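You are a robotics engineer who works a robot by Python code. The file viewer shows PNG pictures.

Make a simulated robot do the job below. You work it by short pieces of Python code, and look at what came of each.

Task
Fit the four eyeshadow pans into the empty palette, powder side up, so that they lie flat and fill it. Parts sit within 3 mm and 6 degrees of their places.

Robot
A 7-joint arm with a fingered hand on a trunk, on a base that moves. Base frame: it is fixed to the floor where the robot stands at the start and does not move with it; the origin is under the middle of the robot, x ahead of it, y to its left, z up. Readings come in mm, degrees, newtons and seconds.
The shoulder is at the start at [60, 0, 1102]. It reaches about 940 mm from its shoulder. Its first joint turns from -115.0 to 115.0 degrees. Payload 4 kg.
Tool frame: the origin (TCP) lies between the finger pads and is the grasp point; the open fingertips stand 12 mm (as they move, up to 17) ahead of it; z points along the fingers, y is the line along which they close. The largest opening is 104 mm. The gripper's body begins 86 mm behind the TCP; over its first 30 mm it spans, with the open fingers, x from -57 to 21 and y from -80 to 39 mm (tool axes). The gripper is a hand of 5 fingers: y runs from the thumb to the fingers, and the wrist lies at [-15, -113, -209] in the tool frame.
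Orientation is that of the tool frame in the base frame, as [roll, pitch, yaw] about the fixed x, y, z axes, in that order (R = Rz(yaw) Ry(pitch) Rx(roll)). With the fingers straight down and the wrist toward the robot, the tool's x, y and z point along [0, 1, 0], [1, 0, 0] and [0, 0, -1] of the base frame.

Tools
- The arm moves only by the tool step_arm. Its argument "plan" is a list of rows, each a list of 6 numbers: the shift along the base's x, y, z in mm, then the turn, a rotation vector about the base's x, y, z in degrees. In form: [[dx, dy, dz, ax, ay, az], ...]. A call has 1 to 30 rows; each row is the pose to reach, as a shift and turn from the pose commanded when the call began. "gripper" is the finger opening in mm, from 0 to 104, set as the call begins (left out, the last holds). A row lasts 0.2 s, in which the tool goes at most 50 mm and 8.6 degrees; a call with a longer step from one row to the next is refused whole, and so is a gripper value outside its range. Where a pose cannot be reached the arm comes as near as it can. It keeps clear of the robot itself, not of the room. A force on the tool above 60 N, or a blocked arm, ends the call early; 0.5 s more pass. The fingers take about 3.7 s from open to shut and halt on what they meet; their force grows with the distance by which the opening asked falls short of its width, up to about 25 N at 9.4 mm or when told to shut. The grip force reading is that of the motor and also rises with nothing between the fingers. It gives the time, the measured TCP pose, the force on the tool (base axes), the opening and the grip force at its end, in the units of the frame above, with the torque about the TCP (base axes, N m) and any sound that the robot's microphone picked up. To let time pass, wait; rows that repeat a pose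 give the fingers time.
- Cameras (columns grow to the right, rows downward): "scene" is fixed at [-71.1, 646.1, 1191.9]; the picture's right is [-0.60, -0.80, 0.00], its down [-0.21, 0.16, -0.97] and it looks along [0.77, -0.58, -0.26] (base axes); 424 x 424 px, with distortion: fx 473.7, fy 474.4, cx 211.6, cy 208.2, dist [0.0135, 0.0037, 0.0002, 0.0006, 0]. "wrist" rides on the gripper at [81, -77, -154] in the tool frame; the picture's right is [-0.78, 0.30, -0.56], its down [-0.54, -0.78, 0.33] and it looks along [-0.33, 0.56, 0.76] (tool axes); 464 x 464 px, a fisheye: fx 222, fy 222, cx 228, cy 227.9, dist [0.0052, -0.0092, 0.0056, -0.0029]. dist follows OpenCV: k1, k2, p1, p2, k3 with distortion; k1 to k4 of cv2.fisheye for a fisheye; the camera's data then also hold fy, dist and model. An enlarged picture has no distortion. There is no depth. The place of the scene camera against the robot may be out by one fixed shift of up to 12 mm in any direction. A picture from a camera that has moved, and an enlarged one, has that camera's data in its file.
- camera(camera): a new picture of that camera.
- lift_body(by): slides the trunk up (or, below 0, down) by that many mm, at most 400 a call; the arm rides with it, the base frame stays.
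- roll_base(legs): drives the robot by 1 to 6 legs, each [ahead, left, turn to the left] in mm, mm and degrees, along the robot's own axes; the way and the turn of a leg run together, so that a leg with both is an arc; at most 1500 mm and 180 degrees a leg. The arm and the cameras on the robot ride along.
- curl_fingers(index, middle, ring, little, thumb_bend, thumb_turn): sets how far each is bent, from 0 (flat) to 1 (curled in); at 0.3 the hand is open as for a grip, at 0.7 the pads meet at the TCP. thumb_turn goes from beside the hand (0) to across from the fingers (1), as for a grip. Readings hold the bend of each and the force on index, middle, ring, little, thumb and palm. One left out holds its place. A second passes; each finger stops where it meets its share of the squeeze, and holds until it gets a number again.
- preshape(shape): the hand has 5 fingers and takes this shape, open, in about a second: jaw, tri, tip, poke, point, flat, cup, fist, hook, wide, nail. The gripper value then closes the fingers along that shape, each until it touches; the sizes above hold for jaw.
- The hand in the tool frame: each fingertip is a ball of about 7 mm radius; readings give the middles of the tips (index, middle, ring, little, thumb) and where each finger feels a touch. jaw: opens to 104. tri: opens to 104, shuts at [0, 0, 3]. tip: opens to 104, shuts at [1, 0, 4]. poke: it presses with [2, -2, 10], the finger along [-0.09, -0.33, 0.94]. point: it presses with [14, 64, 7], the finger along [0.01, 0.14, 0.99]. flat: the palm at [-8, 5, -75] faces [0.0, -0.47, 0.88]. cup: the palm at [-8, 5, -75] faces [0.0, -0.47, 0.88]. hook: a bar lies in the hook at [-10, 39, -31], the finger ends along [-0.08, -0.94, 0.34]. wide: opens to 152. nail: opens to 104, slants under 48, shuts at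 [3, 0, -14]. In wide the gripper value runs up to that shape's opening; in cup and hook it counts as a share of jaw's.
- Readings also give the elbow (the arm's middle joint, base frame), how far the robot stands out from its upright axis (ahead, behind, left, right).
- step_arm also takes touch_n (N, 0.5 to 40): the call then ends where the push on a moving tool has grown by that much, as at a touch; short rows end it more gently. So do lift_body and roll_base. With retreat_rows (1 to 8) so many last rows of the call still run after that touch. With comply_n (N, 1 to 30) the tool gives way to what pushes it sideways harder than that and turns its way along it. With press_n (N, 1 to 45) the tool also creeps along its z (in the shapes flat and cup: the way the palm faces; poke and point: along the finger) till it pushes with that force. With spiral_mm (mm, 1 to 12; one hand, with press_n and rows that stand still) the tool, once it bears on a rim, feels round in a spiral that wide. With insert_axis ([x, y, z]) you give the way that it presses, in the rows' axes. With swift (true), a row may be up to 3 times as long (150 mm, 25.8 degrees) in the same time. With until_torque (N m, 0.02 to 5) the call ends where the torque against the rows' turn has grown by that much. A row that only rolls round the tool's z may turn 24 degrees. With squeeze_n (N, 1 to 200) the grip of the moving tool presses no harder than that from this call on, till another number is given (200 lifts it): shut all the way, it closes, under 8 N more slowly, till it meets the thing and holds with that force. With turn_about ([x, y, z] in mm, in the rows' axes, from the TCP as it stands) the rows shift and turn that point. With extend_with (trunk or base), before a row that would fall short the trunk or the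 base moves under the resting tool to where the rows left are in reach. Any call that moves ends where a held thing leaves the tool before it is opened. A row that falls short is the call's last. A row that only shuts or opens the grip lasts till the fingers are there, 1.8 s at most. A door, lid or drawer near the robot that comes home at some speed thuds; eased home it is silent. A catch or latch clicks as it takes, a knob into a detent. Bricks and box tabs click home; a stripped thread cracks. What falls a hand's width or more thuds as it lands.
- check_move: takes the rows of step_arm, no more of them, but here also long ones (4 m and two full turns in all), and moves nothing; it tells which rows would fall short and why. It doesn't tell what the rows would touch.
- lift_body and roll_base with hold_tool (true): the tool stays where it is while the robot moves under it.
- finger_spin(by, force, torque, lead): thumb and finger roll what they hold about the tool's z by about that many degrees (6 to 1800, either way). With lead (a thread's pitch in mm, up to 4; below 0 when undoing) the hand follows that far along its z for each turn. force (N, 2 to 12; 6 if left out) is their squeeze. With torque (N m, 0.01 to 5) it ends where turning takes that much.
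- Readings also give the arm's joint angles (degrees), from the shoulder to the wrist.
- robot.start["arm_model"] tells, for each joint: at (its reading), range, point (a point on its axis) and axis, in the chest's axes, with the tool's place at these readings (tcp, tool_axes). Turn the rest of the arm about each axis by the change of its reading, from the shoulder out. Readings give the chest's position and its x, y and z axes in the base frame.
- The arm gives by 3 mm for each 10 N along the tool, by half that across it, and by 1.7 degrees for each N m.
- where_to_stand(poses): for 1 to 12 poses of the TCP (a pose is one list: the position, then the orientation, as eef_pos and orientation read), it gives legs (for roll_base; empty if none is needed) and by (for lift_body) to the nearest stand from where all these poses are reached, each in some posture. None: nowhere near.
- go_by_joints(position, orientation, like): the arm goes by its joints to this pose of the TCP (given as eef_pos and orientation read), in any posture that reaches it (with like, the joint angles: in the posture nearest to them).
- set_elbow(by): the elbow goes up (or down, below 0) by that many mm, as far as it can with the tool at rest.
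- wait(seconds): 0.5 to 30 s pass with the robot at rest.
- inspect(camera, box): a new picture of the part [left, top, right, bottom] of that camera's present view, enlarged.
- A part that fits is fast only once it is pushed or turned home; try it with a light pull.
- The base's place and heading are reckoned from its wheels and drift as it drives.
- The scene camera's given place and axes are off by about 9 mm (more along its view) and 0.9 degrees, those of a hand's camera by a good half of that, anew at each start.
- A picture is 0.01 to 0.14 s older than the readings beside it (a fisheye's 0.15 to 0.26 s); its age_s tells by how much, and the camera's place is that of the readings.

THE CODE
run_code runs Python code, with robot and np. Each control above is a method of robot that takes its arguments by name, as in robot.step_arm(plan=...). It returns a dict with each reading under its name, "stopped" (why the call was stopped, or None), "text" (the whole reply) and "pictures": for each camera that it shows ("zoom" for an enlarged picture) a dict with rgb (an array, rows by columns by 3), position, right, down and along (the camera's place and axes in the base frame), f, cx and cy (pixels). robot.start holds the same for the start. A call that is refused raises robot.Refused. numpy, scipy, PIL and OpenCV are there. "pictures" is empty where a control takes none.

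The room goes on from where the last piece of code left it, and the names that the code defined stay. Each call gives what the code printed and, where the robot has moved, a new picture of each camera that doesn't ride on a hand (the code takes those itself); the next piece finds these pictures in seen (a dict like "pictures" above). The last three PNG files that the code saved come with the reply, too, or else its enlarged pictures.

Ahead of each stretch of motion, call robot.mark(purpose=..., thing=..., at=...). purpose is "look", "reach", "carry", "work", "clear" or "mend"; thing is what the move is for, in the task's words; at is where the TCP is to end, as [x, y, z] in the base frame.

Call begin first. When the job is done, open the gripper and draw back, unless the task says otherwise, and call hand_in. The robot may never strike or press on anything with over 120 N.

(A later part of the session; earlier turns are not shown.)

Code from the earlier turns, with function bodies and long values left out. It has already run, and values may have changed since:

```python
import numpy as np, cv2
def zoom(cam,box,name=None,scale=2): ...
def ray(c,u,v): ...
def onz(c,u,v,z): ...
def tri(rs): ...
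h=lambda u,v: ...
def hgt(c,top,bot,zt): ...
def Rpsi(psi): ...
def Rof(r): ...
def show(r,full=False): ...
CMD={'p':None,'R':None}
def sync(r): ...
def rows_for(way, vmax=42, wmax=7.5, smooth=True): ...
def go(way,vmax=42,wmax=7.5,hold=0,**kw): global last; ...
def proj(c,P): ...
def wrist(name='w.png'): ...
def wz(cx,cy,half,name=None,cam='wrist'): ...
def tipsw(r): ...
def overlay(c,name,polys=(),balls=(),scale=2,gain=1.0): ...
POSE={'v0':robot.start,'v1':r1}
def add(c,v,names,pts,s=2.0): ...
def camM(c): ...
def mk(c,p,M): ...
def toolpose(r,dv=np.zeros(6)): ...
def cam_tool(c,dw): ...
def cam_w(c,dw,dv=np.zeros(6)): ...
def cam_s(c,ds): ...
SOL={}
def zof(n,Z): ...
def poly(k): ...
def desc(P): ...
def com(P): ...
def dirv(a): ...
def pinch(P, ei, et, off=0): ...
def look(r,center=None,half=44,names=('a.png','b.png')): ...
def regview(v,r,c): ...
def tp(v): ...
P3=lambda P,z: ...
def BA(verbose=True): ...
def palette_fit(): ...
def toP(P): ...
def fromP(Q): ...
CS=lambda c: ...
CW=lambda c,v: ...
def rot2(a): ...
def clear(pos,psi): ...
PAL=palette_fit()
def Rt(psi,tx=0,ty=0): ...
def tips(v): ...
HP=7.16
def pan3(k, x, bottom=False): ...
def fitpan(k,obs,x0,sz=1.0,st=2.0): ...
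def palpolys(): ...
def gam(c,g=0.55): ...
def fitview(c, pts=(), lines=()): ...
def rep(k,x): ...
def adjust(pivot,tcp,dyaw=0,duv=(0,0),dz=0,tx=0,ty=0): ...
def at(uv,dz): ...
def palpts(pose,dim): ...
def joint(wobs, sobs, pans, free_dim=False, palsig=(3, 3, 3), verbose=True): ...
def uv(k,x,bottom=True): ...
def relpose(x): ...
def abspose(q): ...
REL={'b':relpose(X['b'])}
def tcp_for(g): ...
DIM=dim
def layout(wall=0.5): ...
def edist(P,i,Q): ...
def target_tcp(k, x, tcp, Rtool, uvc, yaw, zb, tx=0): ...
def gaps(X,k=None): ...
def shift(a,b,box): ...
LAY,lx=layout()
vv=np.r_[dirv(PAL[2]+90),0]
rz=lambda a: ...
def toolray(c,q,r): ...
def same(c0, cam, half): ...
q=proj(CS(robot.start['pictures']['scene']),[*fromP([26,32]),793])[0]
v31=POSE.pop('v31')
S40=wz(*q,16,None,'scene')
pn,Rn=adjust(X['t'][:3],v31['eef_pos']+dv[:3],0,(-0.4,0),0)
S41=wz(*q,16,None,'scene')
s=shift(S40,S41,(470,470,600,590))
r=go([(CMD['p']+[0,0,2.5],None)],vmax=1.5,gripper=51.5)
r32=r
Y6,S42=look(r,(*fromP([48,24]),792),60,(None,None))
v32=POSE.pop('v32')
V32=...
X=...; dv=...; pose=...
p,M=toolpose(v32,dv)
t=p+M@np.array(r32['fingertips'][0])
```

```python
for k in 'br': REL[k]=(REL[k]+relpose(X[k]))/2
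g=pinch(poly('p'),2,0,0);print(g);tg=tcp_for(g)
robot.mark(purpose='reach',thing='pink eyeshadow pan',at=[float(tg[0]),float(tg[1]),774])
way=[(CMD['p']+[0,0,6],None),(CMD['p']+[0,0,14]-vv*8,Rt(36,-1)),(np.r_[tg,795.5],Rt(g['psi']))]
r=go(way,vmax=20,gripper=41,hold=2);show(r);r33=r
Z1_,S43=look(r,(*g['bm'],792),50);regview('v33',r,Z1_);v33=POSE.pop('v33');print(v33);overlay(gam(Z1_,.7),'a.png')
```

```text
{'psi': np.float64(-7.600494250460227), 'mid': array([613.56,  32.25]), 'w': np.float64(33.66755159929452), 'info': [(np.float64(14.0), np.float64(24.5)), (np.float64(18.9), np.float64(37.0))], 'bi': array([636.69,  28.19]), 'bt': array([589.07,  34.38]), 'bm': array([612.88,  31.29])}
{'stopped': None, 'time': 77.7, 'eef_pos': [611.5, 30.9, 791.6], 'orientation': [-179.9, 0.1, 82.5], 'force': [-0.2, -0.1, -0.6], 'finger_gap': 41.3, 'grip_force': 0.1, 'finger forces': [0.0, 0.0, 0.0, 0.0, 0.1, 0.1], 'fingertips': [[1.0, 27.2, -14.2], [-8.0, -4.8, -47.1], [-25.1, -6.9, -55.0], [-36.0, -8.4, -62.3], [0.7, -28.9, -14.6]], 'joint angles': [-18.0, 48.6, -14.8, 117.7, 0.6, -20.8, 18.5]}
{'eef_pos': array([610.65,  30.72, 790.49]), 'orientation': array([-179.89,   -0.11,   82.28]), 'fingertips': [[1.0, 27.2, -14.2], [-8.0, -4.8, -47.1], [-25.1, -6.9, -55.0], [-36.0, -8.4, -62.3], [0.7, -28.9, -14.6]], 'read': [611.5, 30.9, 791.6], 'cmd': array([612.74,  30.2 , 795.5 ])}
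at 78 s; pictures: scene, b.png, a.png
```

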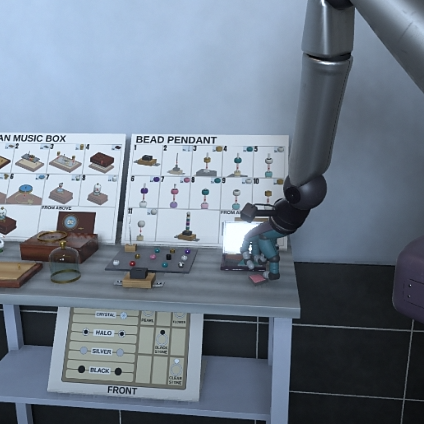

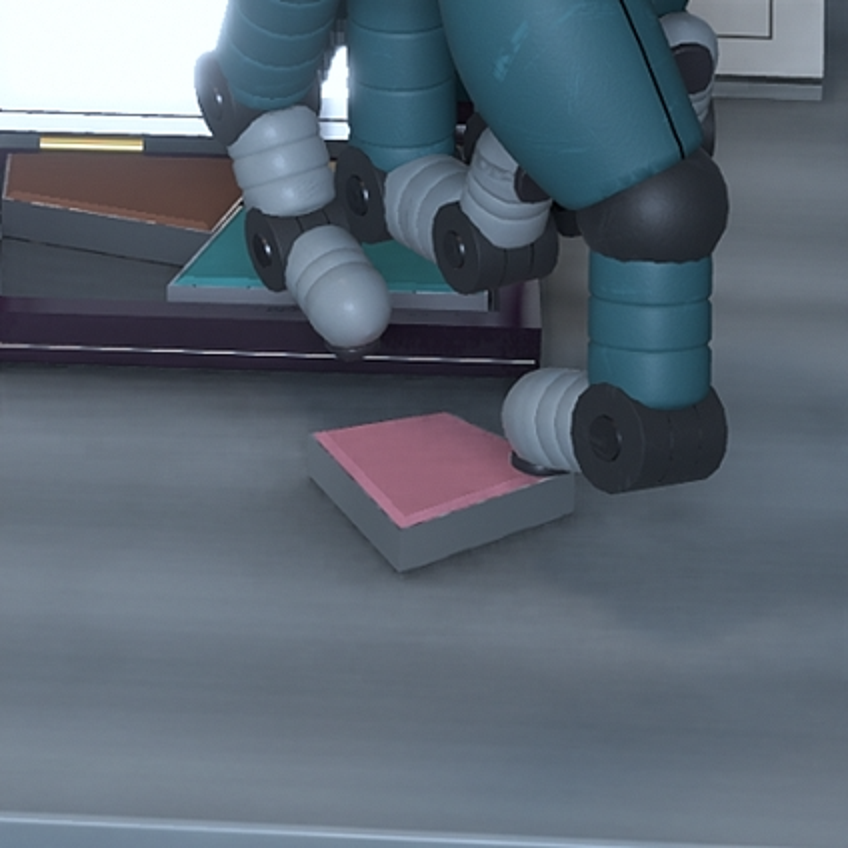

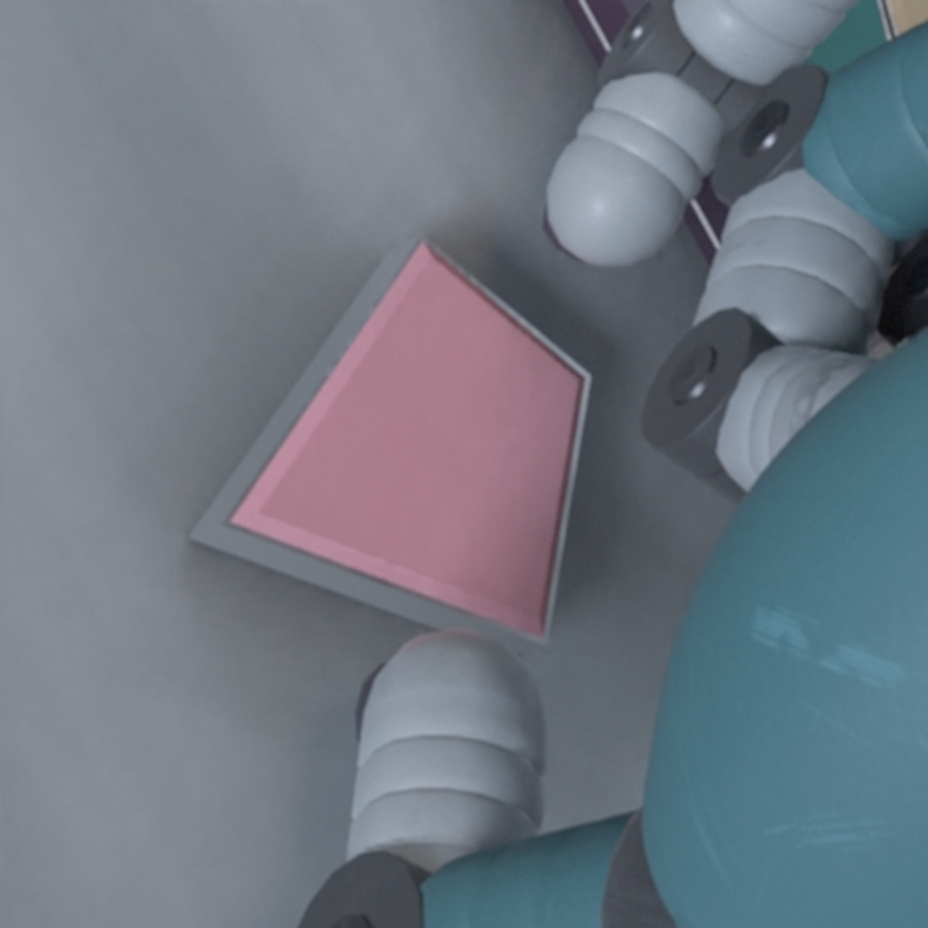

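```python
Pt=P3(poly('p'),SOL['Z'][0]+HP);Pb=P3(poly('p'),SOL['Z'][0])
C,dv=fitview(Z1_,[(Pt[0],(221,525)),(Pt[1],(548,642)),(Pt[2],(592,375)),(Pt[3],(421,232)),(Pb[0],(189,538)),(Pb[3],(388,254))])
p,M=toolpose(v33,dv);T=np.array([p+M@np.array(r33['fingertips'][i]) for i in(0,4)]);d=g['bm']-T.mean(0)[:2];print(p,T,d,d@dirv(g['psi']),d@dirv(g['psi']+90))
print(proj(CS(S43),T)*2+.5,'seen (347,305) (553,416)')
xp=np.r_[com(poly('p')),p[2]+6.6,0,0,0]
pt,Rn=target_tcp('p',xp,p+[*d,0],CMD['R'],lx[9:11],lx[11],798.0,-4.5);pt=pt+[1.5,0.8,3];print(pt,Rn.as_euler('xyz',degrees=True))
way=[(CMD['p']+[0,0,8],rz(-8)*CMD['R']),(pt-vv*12+[0,0,8],rz(14)*Rn),(pt,Rn)]
def ck(o): return robot.check_move(plan=[[float(v) for v in (*(p-CMD['p']),*(R*CMD['R'].inv()).as_rotvec(degrees=True))] for p,R in o])['text']
o=rows_for(way,22,7);print(len(o),min(clear(*q) for q in o),ck(o))
```

```text
dv [-0.62 -0.48 -0.72  0.04  0.   -0.24] res [ 0.8 -0.9 -0.7  1.  -0.3  0.3  0.7  1.  -0.2 -0.7 -0.4 -0.3]
[610.03  30.24 789.77] [[637.13  27.42 803.92]
 [581.53  34.9  804.43]] [3.55 0.12] 3.504315317861747 0.5931602141856435
[[356.09 313.79]
 [559.94 432.89]] seen (347,305) (553,416)
[705.65  27.76 794.54] [175.5   -0.   -49.99]
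20 (np.float64(45.7), 4) every row is in reach
fingertips at the last pose, as now bent (base frame): [[685.0, 11.0, 807.0], [704.0, 40.0, 837.0], [697.0, 55.0, 845.0], [691.0, 64.0, 852.0], [728.0, 47.0, 803.0]]
at 78 s; pictures: scene
```

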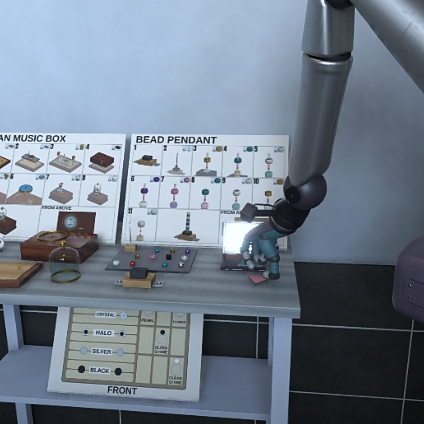

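```python
d=np.array([2.5,-0.2]);Rg=Rt(g['psi'],-0.1)
r=go([(CMD['p']+[*d,-6],Rg),(CMD['p']+[*d,-15.5],Rg)],vmax=7);show(r)
assert max(r['finger forces'])<4
r=go([(CMD['p'],None)],hold=3,press_n=2.5);show(r);print(r.get('touch'))
Z2_,S44=look(r,(*g['bm'],788),50)
```

```text
{'stopped': None, 'time': 78.8, 'eef_pos': [613.7, 29.9, 775.4], 'orientation': [-179.9, 0.1, 82.5], 'force': [0.1, 0.0, -0.2], 'finger_gap': 41.3, 'grip_force': 0.0, 'finger forces': [0.0, 0.1, 0.0, 0.0, 0.0, 0.0], 'fingertips': [[1.0, 27.2, -14.2], [-8.0, -4.8, -47.1], [-25.1, -6.9, -55.0], [-36.0, -8.4, -62.3], [0.7, -28.9, -14.6]], 'joint angles': [-17.4, 51.5, -14.4, 116.3, 0.7, -22.2, 18.7]}
{'stopped': None, 'time': 80.0, 'eef_pos': [613.8, 29.5, 774.0], 'orientation': [180.0, 0.0, 82.5], 'force': [-0.1, 0.8, 2.1], 'finger_gap': 41.3, 'grip_force': 0.1, 'finger forces': [2.2, 0.1, 0.1, 0.1, 0.4, 0.0], 'fingertips': [[1.0, 27.2, -14.2], [-8.0, -4.8, -47.1], [-25.1, -6.9, -55.0], [-36.0, -8.4, -62.3], [0.7, -28.9, -14.6]], 'joint angles': [-17.4, 52.1, -14.3, 116.1, 0.9, -22.8, 18.8]}
[[4.9, 23.0, -6.9], None, None, None, [-1.9, -23.3, -7.3]]
at 80 s; pictures: scene, a.png, b.png
```

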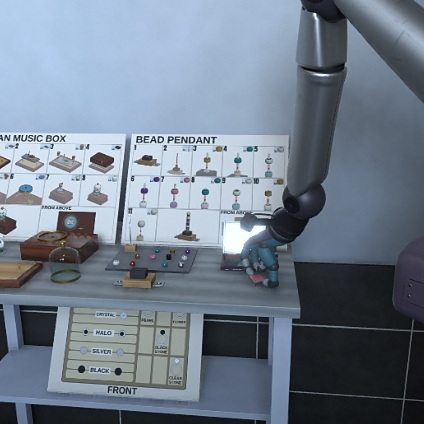

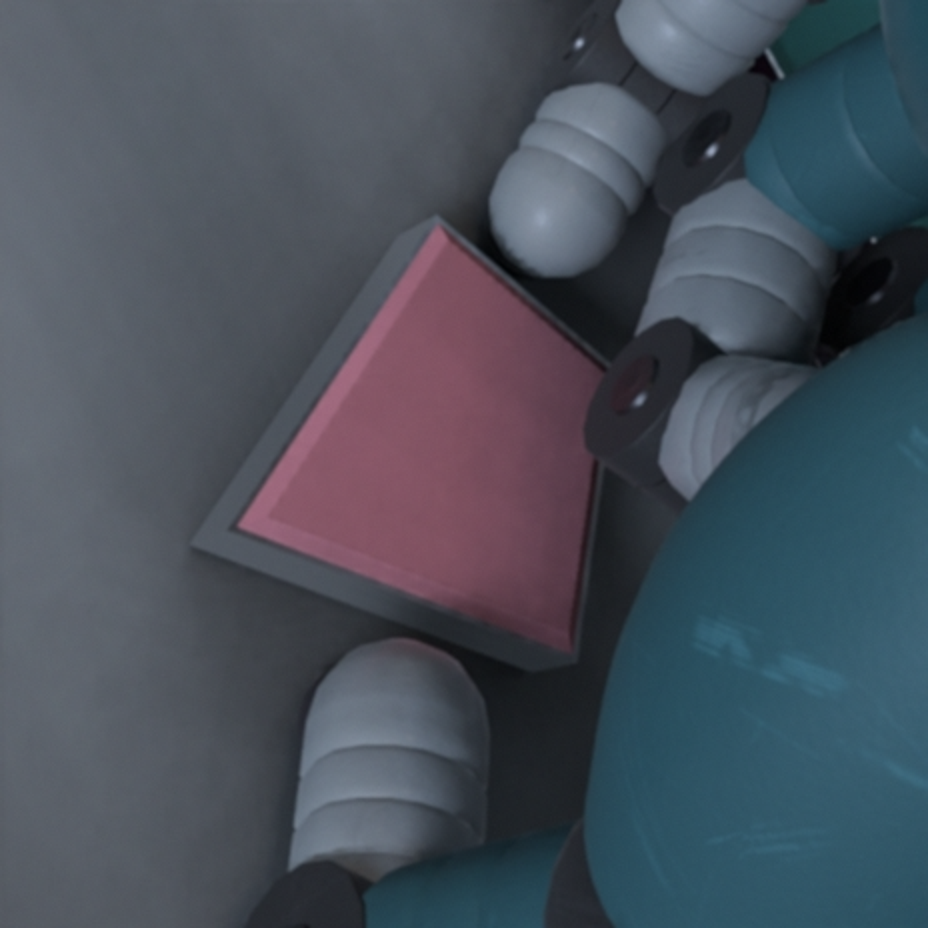

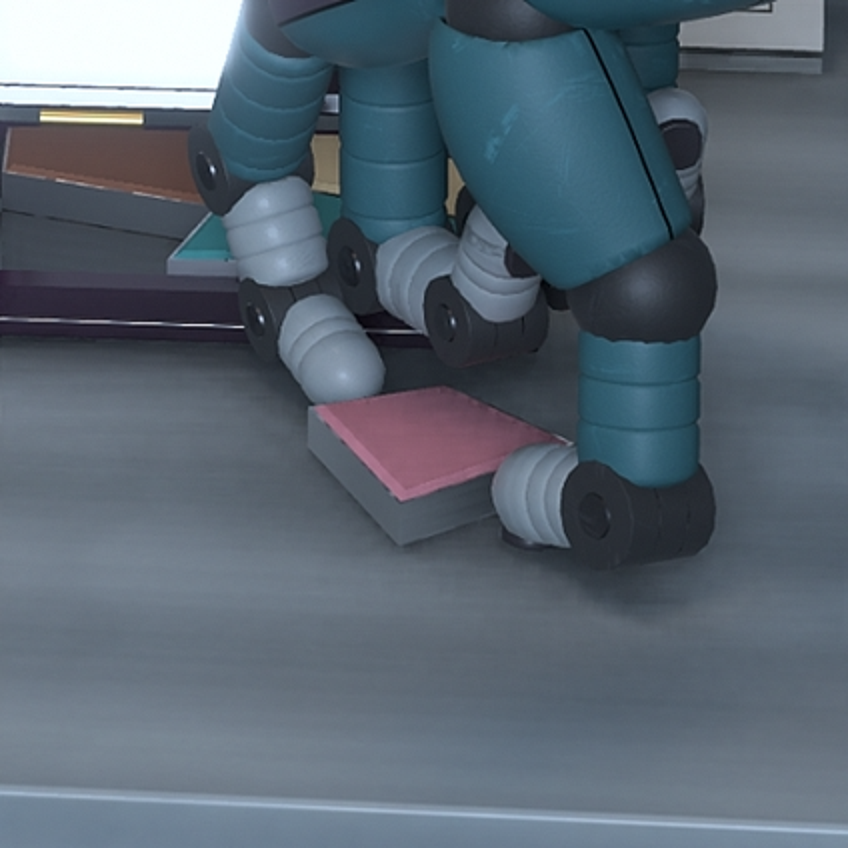

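```python
r=go([(CMD['p'],None)],hold=3,press_n=3,gripper=0,squeeze_n=5);show(r);print(r.get('touch'))
CMD['p'][2]-=2.0
robot.mark(purpose='carry',thing='pink eyeshadow pan',at=[*map(float,fromP(lx[9:11])),785])
r=go([(CMD['p']+[0,0,12],None)],vmax=6);show(r);print(r.get('touch'));r34=r
Z3_,S45=look(r,(*g['bm'],797),50);regview('v34',r,Z3_);v34=POSE.pop('v34');print(v34);overlay(gam(Z3_,.7),'a.png')
```

```text
{'stopped': None, 'time': 81.8, 'eef_pos': [613.8, 29.6, 773.7], 'orientation': [180.0, 0.0, 82.5], 'force': [-0.5, -0.7, 4.2], 'finger_gap': 29.6, 'grip_force': 4.9, 'finger forces': [8.6, 0.0, 0.0, 0.0, 5.5, 0.0], 'fingertips': [[2.6, 21.2, -13.7], [-9.2, -3.1, -56.4], [-24.7, -7.0, -62.3], [-35.5, -6.0, -67.9], [2.8, -23.0, -14.9]], 'joint angles': [-17.4, 52.1, -14.3, 116.1, 0.9, -22.8, 18.8]}
[[3.7, 17.0, -11.1], None, None, None, [4.7, -16.0, -12.7]]
{'stopped': None, 'time': 82.8, 'eef_pos': [614.2, 31.4, 782.1], 'orientation': [-179.9, 0.1, 82.5], 'force': [0.2, -0.3, -0.2], 'finger_gap': 28.6, 'grip_force': 4.8, 'finger forces': [4.5, 0.0, 0.0, 0.0, 4.4, 0.0], 'fingertips': [[1.0, 21.7, -14.0], [-9.4, -2.9, -57.0], [-25.3, -4.5, -63.5], [-37.2, -5.8, -69.8], [2.8, -23.0, -14.9]], 'joint angles': [-17.6, 50.2, -14.5, 116.7, 0.8, -21.4, 18.5]}
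[[3.1, 18.4, -14.2], None, None, None, [3.8, -16.8, -14.6]]
{'eef_pos': array([613.6 ,  30.29, 783.16]), 'orientation': array([179.97,  -0.06,  82.32]), 'fingertips': [[1.0, 21.7, -14.0], [-9.4, -2.9, -57.0], [-25.3, -4.5, -63.5], [-37.2, -5.8, -69.8], [2.8, -23.0, -14.9]], 'read': [614.2, 31.4, 782.1], 'cmd': array([615.24,  30.  , 790.  ])}
at 83 s; pictures: scene, b.png, a.png
```

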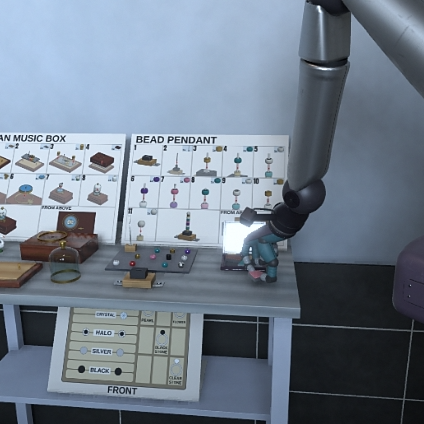

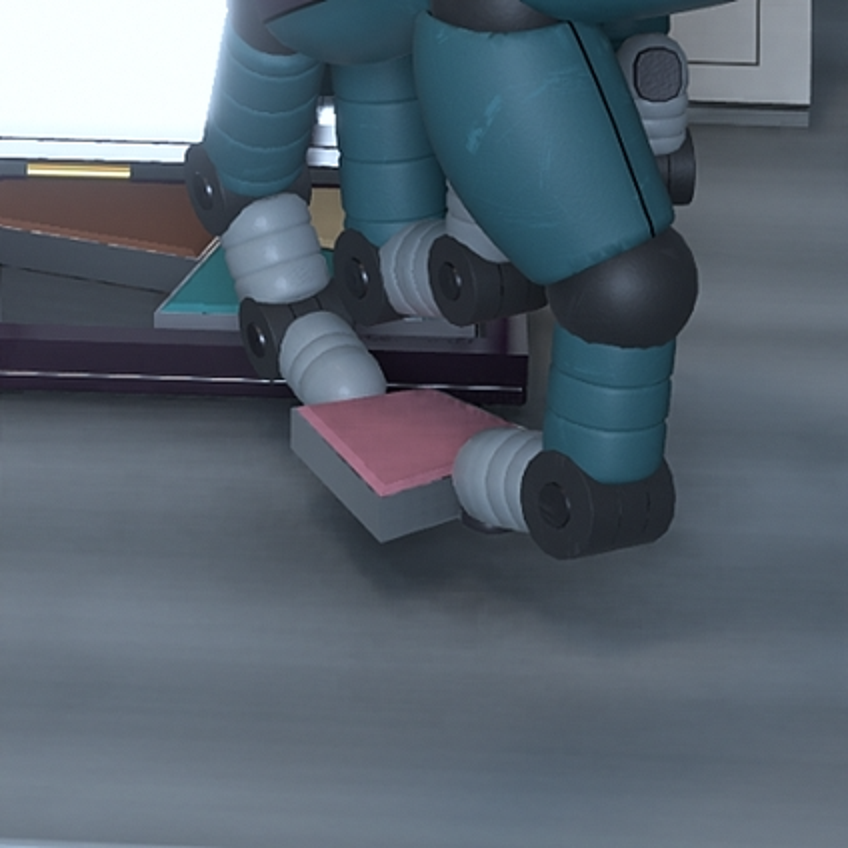

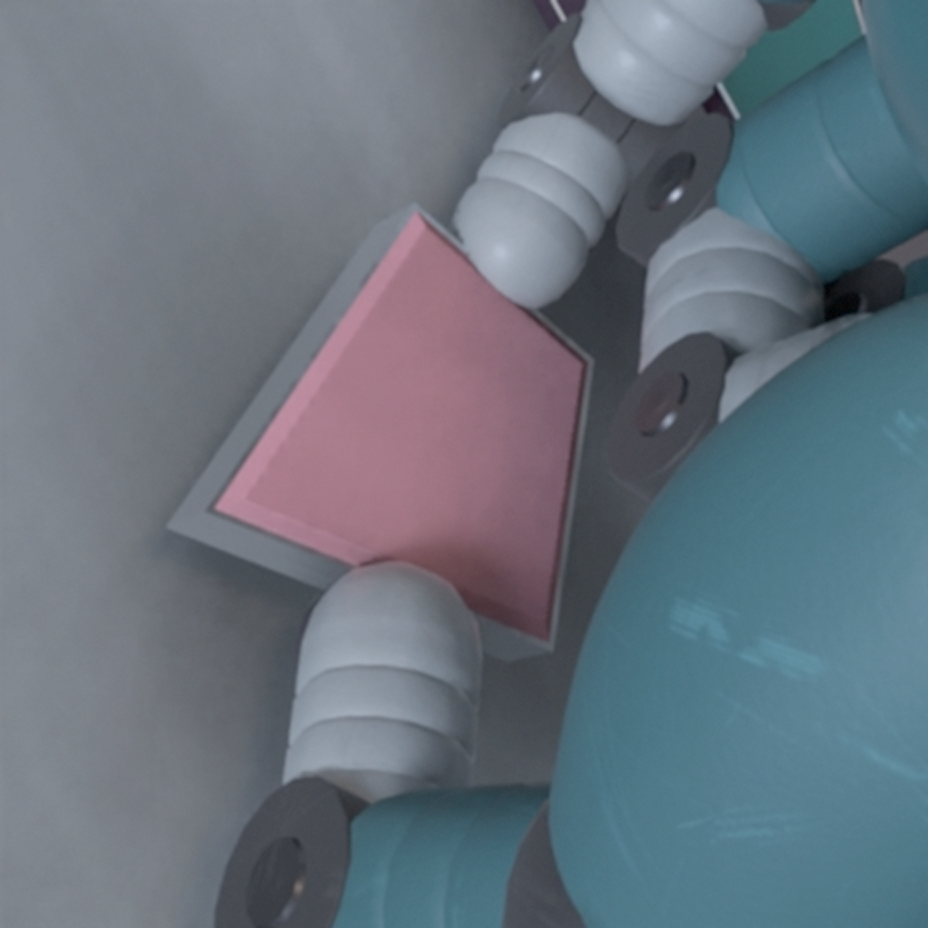

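```python
xp=fitpan('p',[(cam_w(Z3_,SOL['dw']),'0 1 2 3 0_ 1_',[(204,513),(554,651),(595,358),(415,202),(165,527),(504,662)]),(CS(S45),'3 3_ 0_',[(290,408),(290,450),(381,542)])],[*com(poly('p')),v34['eef_pos'][2]+6.6,0,0,0])
pt,Rn=target_tcp('p',xp,v34['eef_pos'],CMD['R'],lx[9:11],lx[11],797.5,-4.3);offs=np.array([1.8,0.6,6.8]);pt=pt+offs;print(pt,Rn.as_euler('xyz',degrees=True))
way=[(CMD['p']+[0,0,15],rz(-8)*CMD['R']),(pt-vv*12+[0,0,8],rz(14)*Rn),(pt,Rn)]
o=rows_for(way,22,7);c=ck(o);print(len(o),min(clear(p-offs,R) for p,R in o),c);assert c.startswith('every')
r=go(way,vmax=22,wmax=7,hold=3,squeeze_n=3.5);show(r);r35=r
Z4_,S46=look(r,(*fromP([24,22]),794),52,(None,None));regview('v35',r,Z4_);v35=POSE.pop('v35');print(v35);overlay(gam(Z4_,.6),'a.png')
qs=proj(CS(robot.start['pictures']['scene']),[*fromP([22,20]),794])[0];S47=wz(*qs,18,None,'scene');overlay(gam(S47,.65),'b.png')
```

```text
fit [612.77  34.03 790.42  -0.4   -0.51   0.63] res [ 0.3 -0.3 -1.  -0.9 -0.3  1.4 -0.4  1.9  0.5  0.8  1.1 -1.  -0.5 -0.8
 -0.6 -0.9 -1.7  0.6  0.7 -0.3  0.3]
[704.95  28.88 797.14] [175.04  -0.59 -49.59]
20 (np.float64(47.0), 5) every row is in reach
fingertips at the last pose, as now bent (base frame): [[689.0, 15.0, 806.0], [703.0, 42.0, 847.0], [695.0, 56.0, 853.0], [688.0, 66.0, 859.0], [723.0, 44.0, 803.0]]
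{'stopped': None, 'time': 87.4, 'eef_pos': [705.2, 29.5, 789.5], 'orientation': [175.2, -0.9, -49.3], 'force': [-0.6, -0.1, -0.1], 'finger_gap': 28.7, 'grip_force': 3.1, 'finger forces': [3.5, 0.0, 0.1, 0.1, 3.5, 0.0], 'fingertips': [[1.7, 21.7, -14.4], [-9.0, -1.9, -53.7], [-24.7, -5.9, -62.4], [-36.0, -6.8, -68.6], [2.8, -23.0, -14.9]], 'joint angles': [-29.0, 93.4, -69.7, 37.8, 44.8, 103.1, 132.8]}
{'eef_pos': array([705.25,  29.32, 788.46]), 'orientation': array([175.22,  -0.92, -49.6 ]), 'fingertips': [[1.7, 21.7, -14.4], [-9.0, -1.9, -53.7], [-24.7, -5.9, -62.4], [-36.0, -6.8, -68.6], [2.8, -23.0, -14.9]], 'read': [705.2, 29.5, 789.5], 'cmd': array([704.95,  28.88, 797.14])}
at 87 s; pictures: scene, a.png, b.png
```

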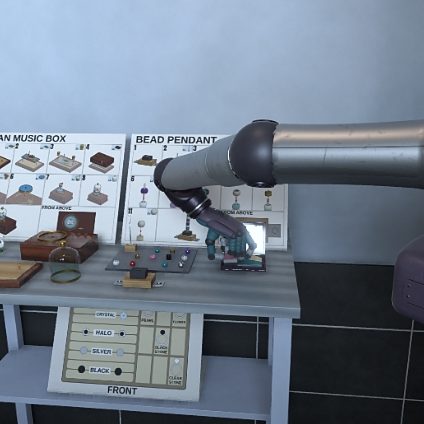

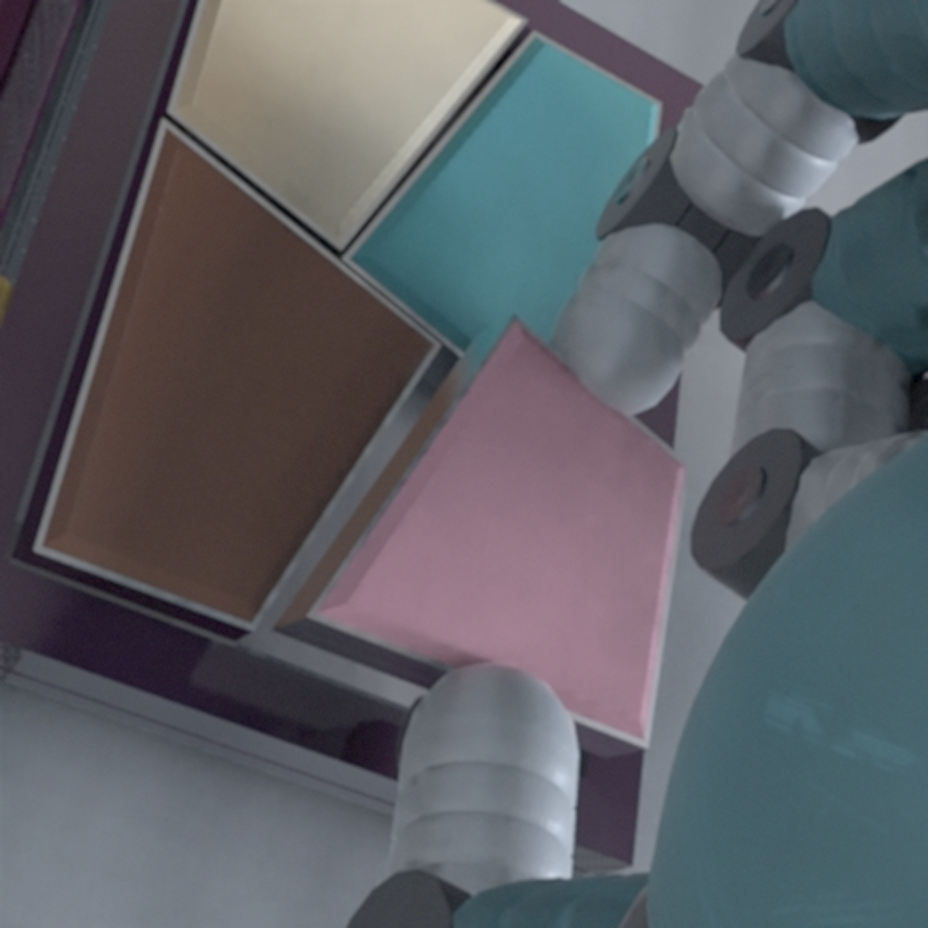

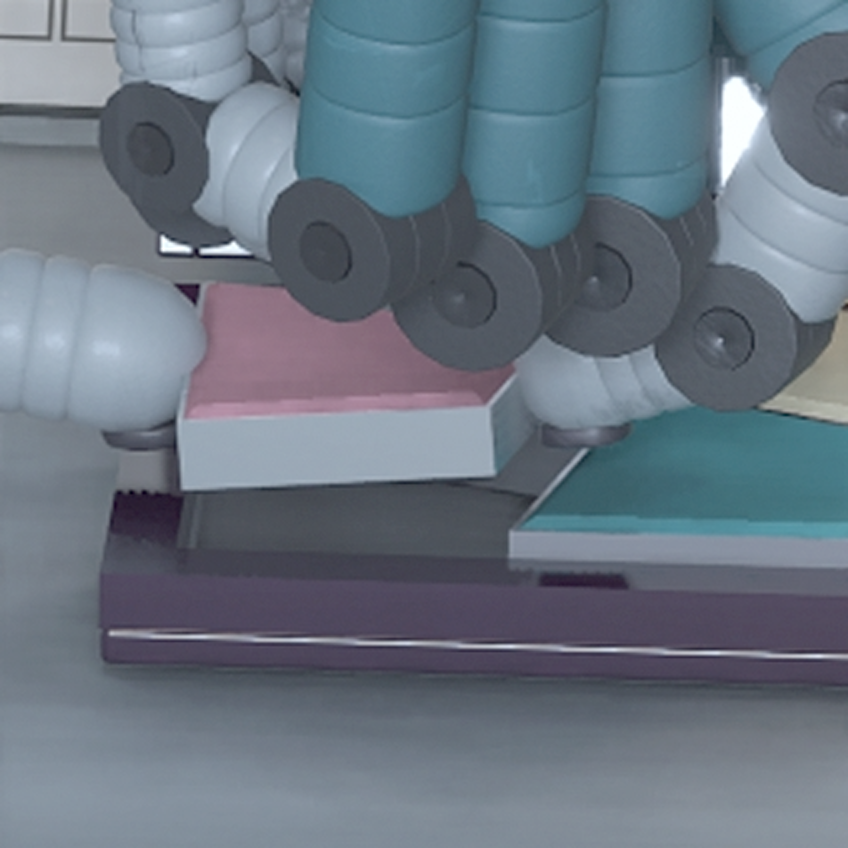

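```python
x0=abspose(lx[9:12]);x0[2]=796
PH=[('p0',(308,615)),('p1',(648,748)),('p2',(689,461)),('p3',(516,314)),('p0_',(272,630)),('p1_',(604,758))]
FIX=[('r0',(441,346)),('r1',(165,118)),('r2',(33,550)),('r3',(252,630)),('b0',(341,253)),('b1',(530,21)),('b4',(167,111)),('t0',(534,31)),('t1',(341,259)),('t3',(662,103)),('C4',(9,561)),('O3',(22,651)),('O0',(633,865)),('O1-O2',(558,0)),('O1-O2',(701,85)),('O3-O0',(396,781)),('O0-O1',(675,447))]
SF=[('O0',(101,572)),('t2',(510,530))]
dv,pose,dim,X=joint([(Z4_,PH+FIX)],[(S47,SF+[('p1',(177,419)),('p1_',(182,491)),('p2',(490,405)),('p2_',(496,475))])],
 {'p':(x0,2,4),**{k:(abspose(REL[k]),None,.05) for k in 'brt'}},palsig=(.3,.3,.3))
PAL[:3]=pose;gaps(X);PP=palpts(pose,DIM)
overlay(gam(cam_w(Z4_,SOL['dw'],dv)),'a.png',[PP['C'],PP['O'],pan3('p',X['p'],True)]+[pan3(k,X[k]) for k in X]);print(X['p'],v35['eef_pos']+dv[:3])
```

```text
dv [-1.78 -1.07  0.96  0.05 -0.   -0.12] pal [ 705.2    49.75 -131.46] dim [84.89 60.76 16.29  0.83  7.51  9.99  4.76] rms 8.03 [('p2', 2.0), ('C4', 1.6), ('O3', -55.2), ('O3', -20.2), ('O0', 1.5)]
  b wall right [0.35 0.1 ]
  b wall cut [-0.17  0.28]
  b wall back [0.22 0.35]
  r wall back [0.19 0.19]
  r wall left [0.43 0.43]
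  t wall front [1.4 1.3]
  t wall right [1.12 1.06]
  p wall left [-0.03 -0.2 ]
  p wall front [1.28 1.06]
  b t [1.31 0.6 ]
  r b [1.22 1.18]
  r p [1.11 0.81]
  t p [1.28 1.31]
p err uv [-0.7   0.67] yaw -0.32 bottom over rim [4.72 4.97 7.41 7.84] [[-0.0, 38.4], [-0.2, 1.3], [29.1, 1.1], [36.2, 24.6]]
b err uv [0.22 0.32] yaw 0.42 bottom over rim [-5.24 -5.23 -5.23 -5.23 -5.24] [[42.4, 38.8], [84.5, 21.7], [84.8, 44.8], [68.4, 60.5], [48.8, 60.4]]
r err uv [-0.04  0.3 ] yaw 0.02 bottom over rim [-5.23 -5.23 -5.23 -5.24] [[37.3, 25.4], [47.6, 60.6], [0.4, 60.6], [0.4, 39.1]]
t err uv [-0.56  0.84] yaw -0.16 bottom over rim [-5.23 -5.24 -5.24 -5.23] [[83.8, 20.6], [41.7, 38.5], [30.6, 1.4], [83.8, 1.3]]
[ 707.98   26.91  796.9  -132.33   -3.32    3.45] [703.47  28.25 789.42]
at 87 s; pictures: a.png
```

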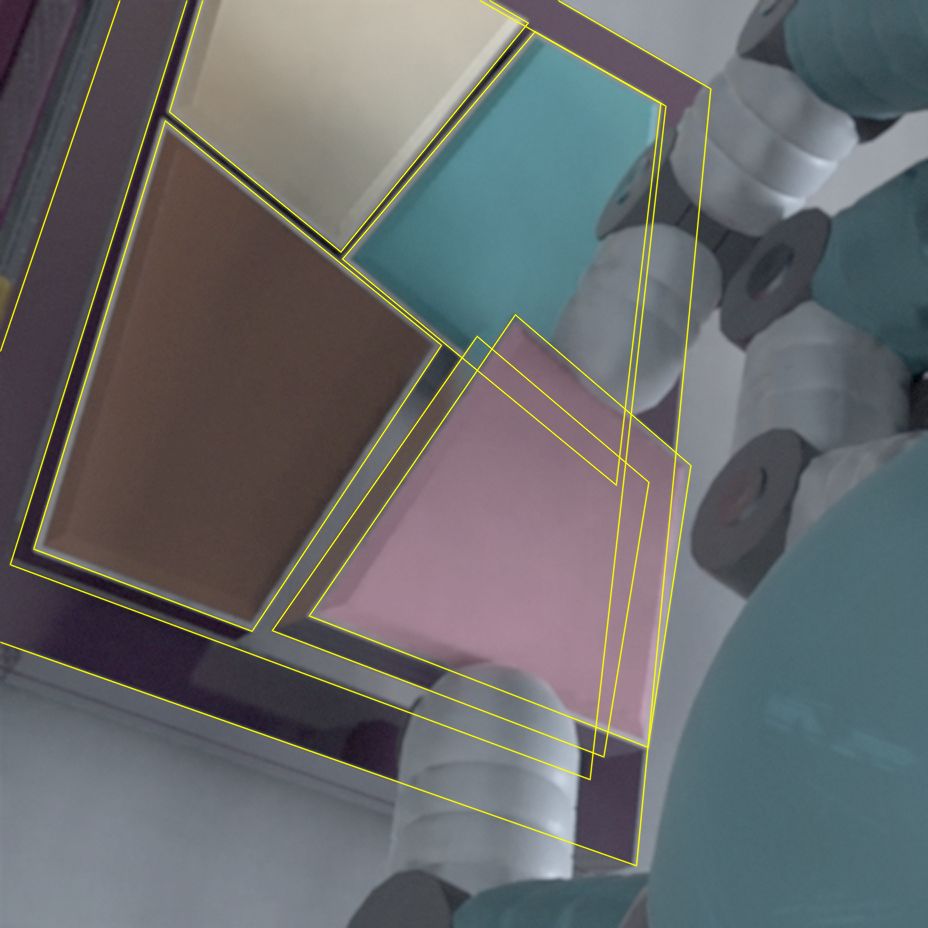

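```python
FIX=[('O3-O0',q) if n=='O3' else (n,q) for n,q in FIX]
dv,pose,dim,X=joint([(Z4_,PH+FIX)],[(S47,SF+[('p1',(177,419)),('p1_',(182,491)),('p2',(490,405)),('p2_',(496,475))])],
 {'p':(x0,2,4),**{k:(abspose(REL[k]),None,.05) for k in 'brt'}},palsig=(.3,.3,.3))
PAL[:3]=pose;gaps(X,'p')
for k in 'brt': REL[k]=relpose(X[k])
L=uv('p',X['p']);du=0.45-L[:2,0].mean();dvv=0.85-L[1:3,1].mean();dz=-(pan3('p',X['p'],True)[:2,2].mean()-SOL['Z'][0]-DIM[5]-1.0);print(du,dvv,dz)
assert abs(du)<1 and abs(dvv)<1
xp1=X['p'];tcp=v35['eef_pos']+dv[:3]
pn,Rn=adjust(xp1[:3],tcp,0.15,(du,dvv),dz)
r=go([(pn,Rn)],vmax=2,hold=3,squeeze_n=2);show(r);print(r.get('mean force'));r36=r
Z5_,S48=look(r,(*fromP([24,22]),792),52,(None,None));regview('v36',r,Z5_);v36=POSE.pop('v36');print(v36);overlay(gam(Z5_,.6),'a.png')
S49=wz(*qs,18,None,'scene');overlay(gam(S49,.65),'b.png');print(shift(S47,S49,(150,380,260,480)),shift(S47,S49,(440,380,510,470)))
```

```text
dv [-2.07 -0.99  0.74  0.02  0.    0.02] pal [ 705.21   49.71 -131.44] dim [84.89 60.76 16.29  0.83  7.52  9.99  4.76] rms 0.57 [('p2', 1.9)]
  p wall left [-0.14 -0.22]
  p wall front [1.11 0.96]
  r p [1.01 0.73]
  t p [1.29 1.34]
p err uv [-0.76  0.54] yaw -0.18 bottom over rim [4.88 5.02 7.44 7.92] [[-0.1, 38.2], [-0.2, 1.1], [29.1, 1.0], [36.1, 24.5]]
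0.6301325913278328 -0.181715580599925 -3.9466488475727903
{'stopped': None, 'time': 88.9, 'eef_pos': [704.2, 28.6, 785.0], 'orientation': [175.3, -0.9, -49.3], 'force': [-0.7, 0.1, -0.1], 'finger_gap': 29.5, 'grip_force': 2.5, 'finger forces': [2.7, 0.0, 0.0, 0.0, 2.9, 0.1], 'fingertips': [[1.7, 22.0, -14.0], [-9.1, -4.1, -51.6], [-25.0, -6.5, -57.8], [-35.9, -7.2, -64.6], [2.8, -23.0, -14.9]], 'joint angles': [-28.9, 93.8, -69.5, 37.4, 44.9, 102.9, 133.1]}
[-0.06, 0.3, -0.28]
{'eef_pos': array([704.5 ,  29.04, 785.1 ]), 'orientation': array([175.27,  -0.85, -49.6 ]), 'fingertips': [[1.7, 22.0, -14.0], [-9.1, -4.1, -51.6], [-25.0, -6.5, -57.8], [-35.9, -7.2, -64.6], [2.8, -23.0, -14.9]], 'read': [704.2, 28.6, 785.0], 'cmd': array([704.4 ,  28.52, 793.19])}
[ 0.75 40.21] [ 0.29 39.71]
at 89 s; pictures: scene, a.png, b.png
```

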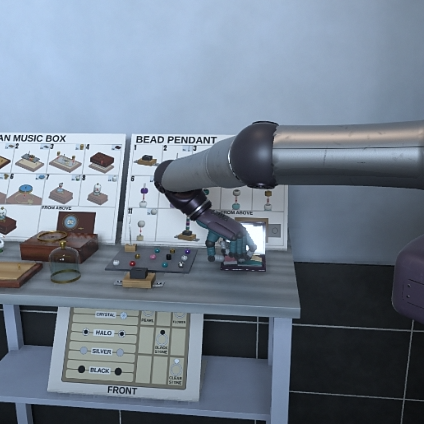

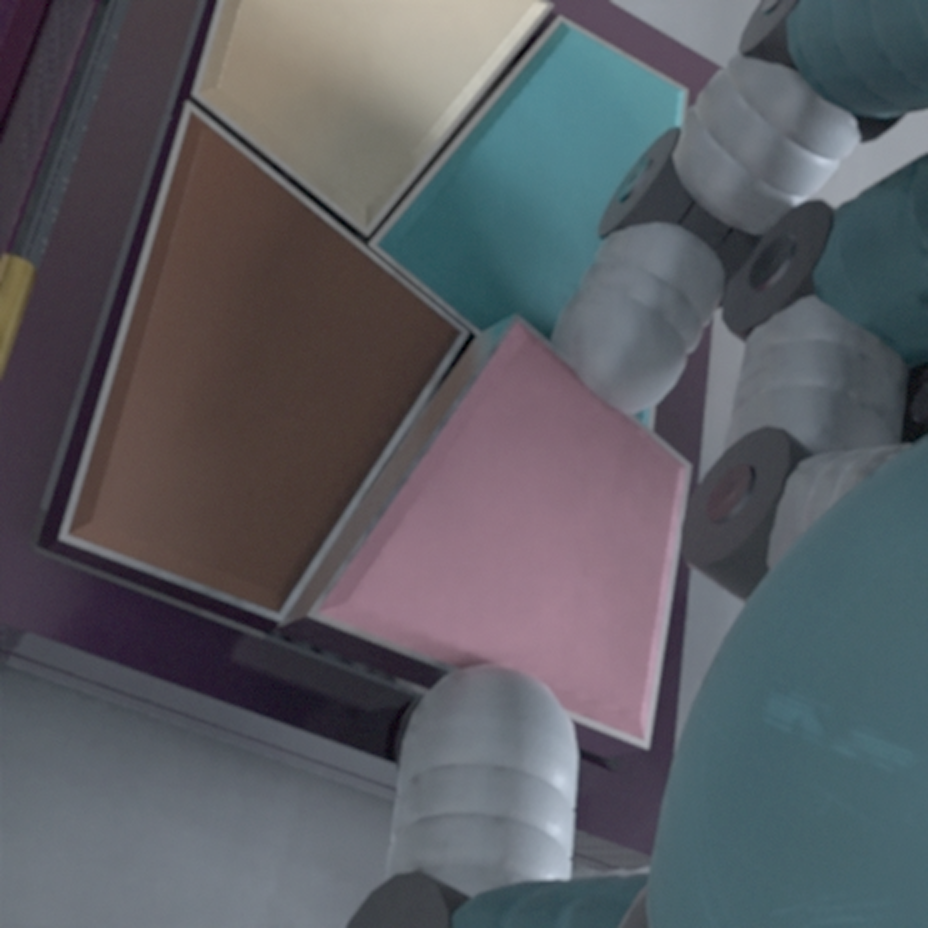

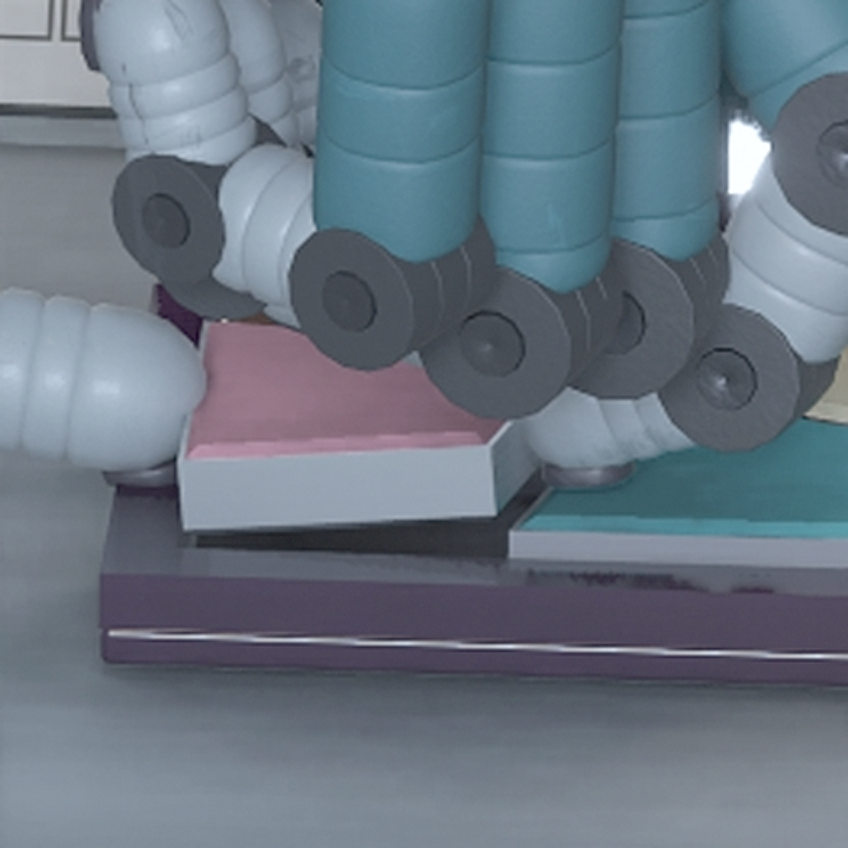

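```python
PH=[('p0',(308,615)),('p1',(649,748)),('p2',(692,465)),('p3',(518,314)),('p0_',(272,630))]
FIX=[('r0',(471,334)),('r1',(190,100)),('r2',(58,540)),('r3',(281,621)),('b0',(368,238)),('b1',(554,6)),('b4',(191,94)),('t0',(558,16)),('t1',(368,244)),('t3',(689,89)),('C4',(35,548)),('O3-O0',(25,631)),('O1-O2',(609,0)),('O1-O2',(721,67)),('O3-O0',(398,764)),('O3-O0',(650,856)),('O0-O1',(677,748)),('O0-O1',(710,340))]
dv,pose,dim,X=joint([(Z5_,PH+FIX)],[(S49,SF+[('p1',(177.8,459)),('p1_',(182.8,531)),('p2',(490.3,444.7)),('p2_',(496.3,514.7))])],
 {'p':(xp1-[0,0,4,0,0,0],2,4),**{k:(abspose(REL[k]),None,.05) for k in 'brt'}},palsig=(.3,.3,.3))
PAL[:3]=pose;gaps(X,'p')
L=uv('p',X['p']);du=0.4-L[:2,0].mean();dvv=0.75-L[1:3,1].mean();print(du,dvv);assert abs(du)<.9 and abs(dvv)<.9
pn,Rn=adjust(X['p'][:3],v36['eef_pos']+dv[:3],0.1,(du,dvv),-0.5)
r=go([(pn,Rn)],hold=2);show(r);print(r.get('mean force'));r37=r
Z6_=same(Z5_,'wrist',52);S50=wz(*qs,18,None,'scene');overlay(gam(Z6_,.6),'a.png');overlay(gam(S50,.65),'b.png');print(shift(S49,S50,(150,420,260,520)),shift(S49,S50,(440,420,505,510)),shift(Z5_,Z6_,(300,180,430,300)),shift(Z5_,Z6_,(400,680,580,860)))
```

```text
dv [-1.   -1.18 -0.34  0.02  0.03  0.03] pal [ 705.2    49.67 -131.47] dim [84.89 60.76 16.29  0.82  7.52  9.99  4.76] rms 0.6 [('r1', 1.6)]
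  p wall left [ 0.01 -0.19]
  p wall front [1.63 1.41]
  r p [0.5  0.13]
  t p [1.37 1.32]
p err uv [-0.69  1.02] yaw -0.35 bottom over rim [0.36 0.74 3.26 3.62] [[0.0, 38.8], [-0.2, 1.6], [29.1, 1.4], [36.2, 24.9]]
0.4916786125891649 -0.7724557053014796
{'stopped': None, 'time': 89.6, 'eef_pos': [703.3, 30.4, 784.4], 'orientation': [175.3, -0.9, -49.2], 'force': [-0.1, -0.2, -0.5], 'finger_gap': 29.5, 'grip_force': 1.9, 'finger forces': [2.7, 0.1, 0.1, 0.0, 2.7, 0.0], 'fingertips': [[1.7, 22.0, -14.0], [-9.1, -4.1, -51.6], [-25.0, -6.5, -57.8], [-35.9, -7.2, -64.6], [2.8, -23.0, -14.9]], 'joint angles': [-29.1, 93.7, -69.5, 37.9, 44.9, 102.7, 132.9]}
[0.41, -0.15, 0.03]
crop differs 4.800000000000011
[5.89 1.73] [6.16 1.84] [-6.35 -7.97] [ -0.28 -10.2 ]
at 90 s; pictures: scene, a.png, b.png
```

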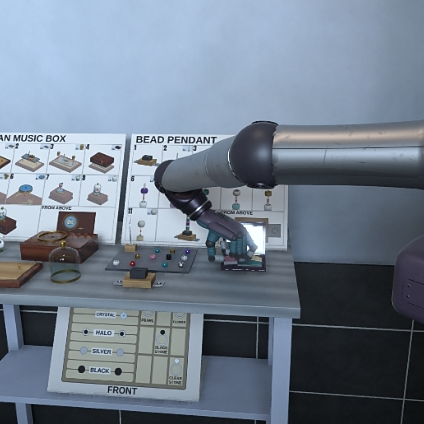

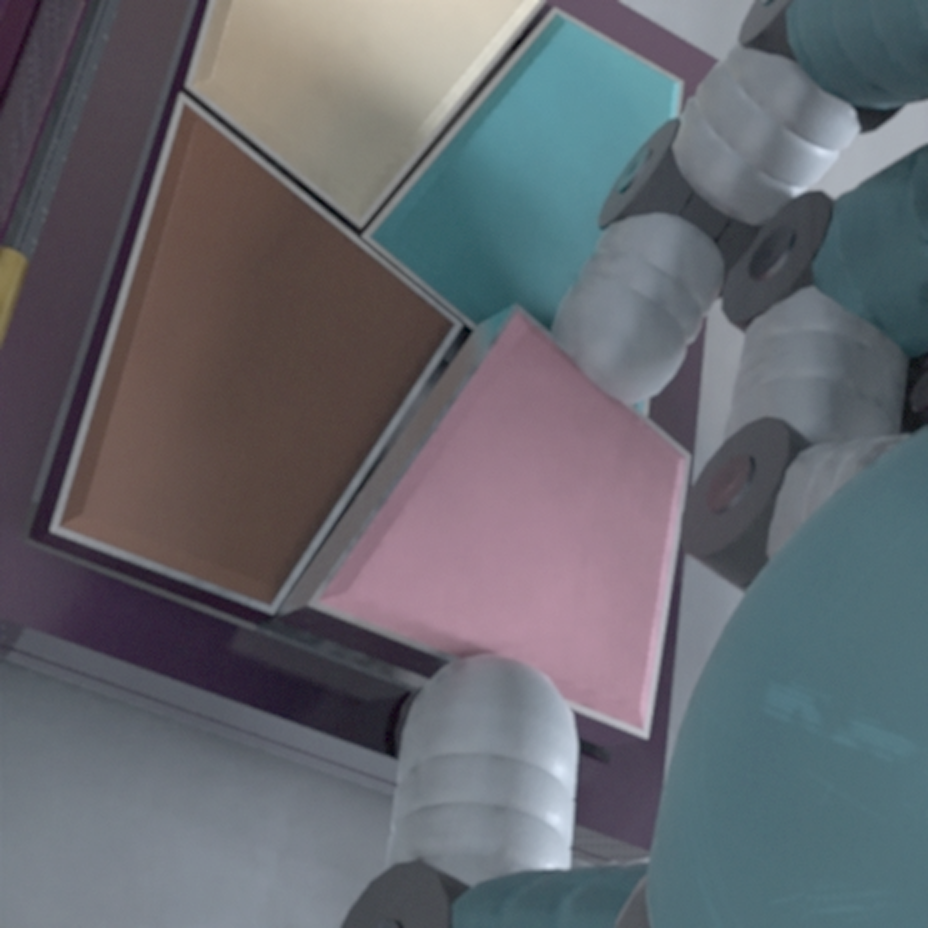

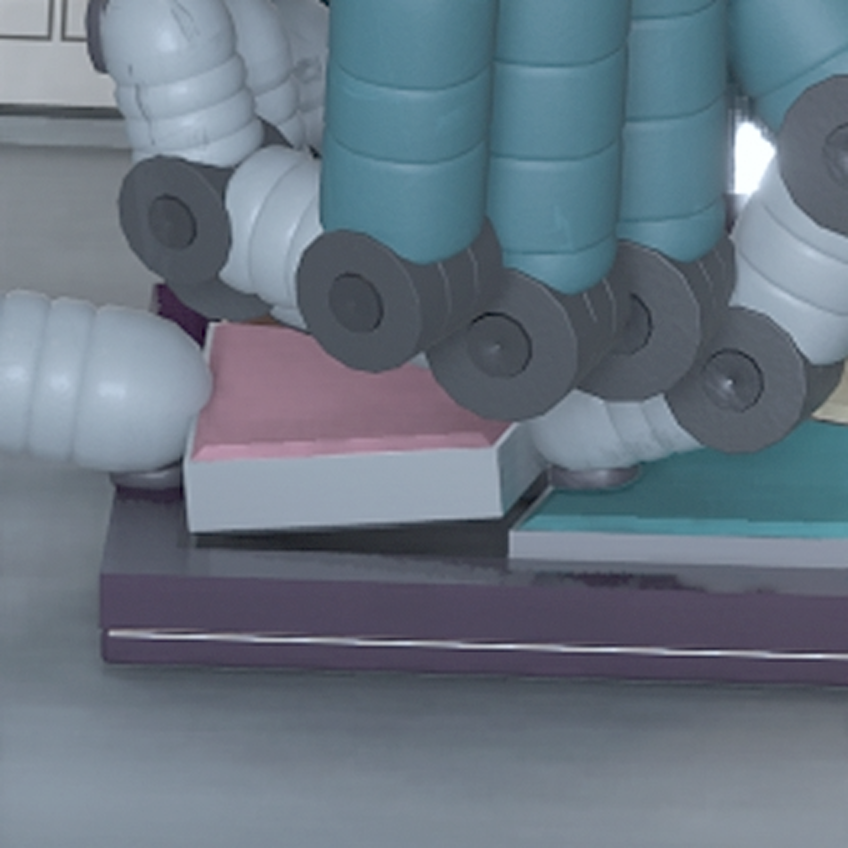

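```python
robot.mark(purpose='clear',thing='pink eyeshadow pan',at=[float(v) for v in r37['eef_pos']])
r=go([(CMD['p'],None)],gripper=38);show(r);r38=r
Z7_,S51=look(r,(*fromP([36,28]),792),56,(None,None));regview('v38',r,Z7_);v38=POSE.pop('v38');overlay(gam(Z7_,.6),'a.png');overlay(gam(S51,.7),'b.png')
```

```text
{'stopped': None, 'time': 90.9, 'eef_pos': [703.3, 30.2, 784.5], 'orientation': [175.3, -0.9, -49.3], 'force': [-0.4, 0.2, 0.6], 'finger_gap': 36.9, 'grip_force': 0.0, 'finger forces': [0.0, 0.1, 0.1, 0.0, 0.2, 0.1], 'fingertips': [[1.8, 25.8, -13.3], [-9.7, -4.4, -49.8], [-24.7, -6.0, -57.9], [-36.9, -8.1, -63.6], [1.3, -26.3, -14.2]], 'joint angles': [-29.1, 93.7, -69.5, 37.9, 44.9, 102.7, 132.9]}
at 91 s; pictures: scene, a.png, b.png
```

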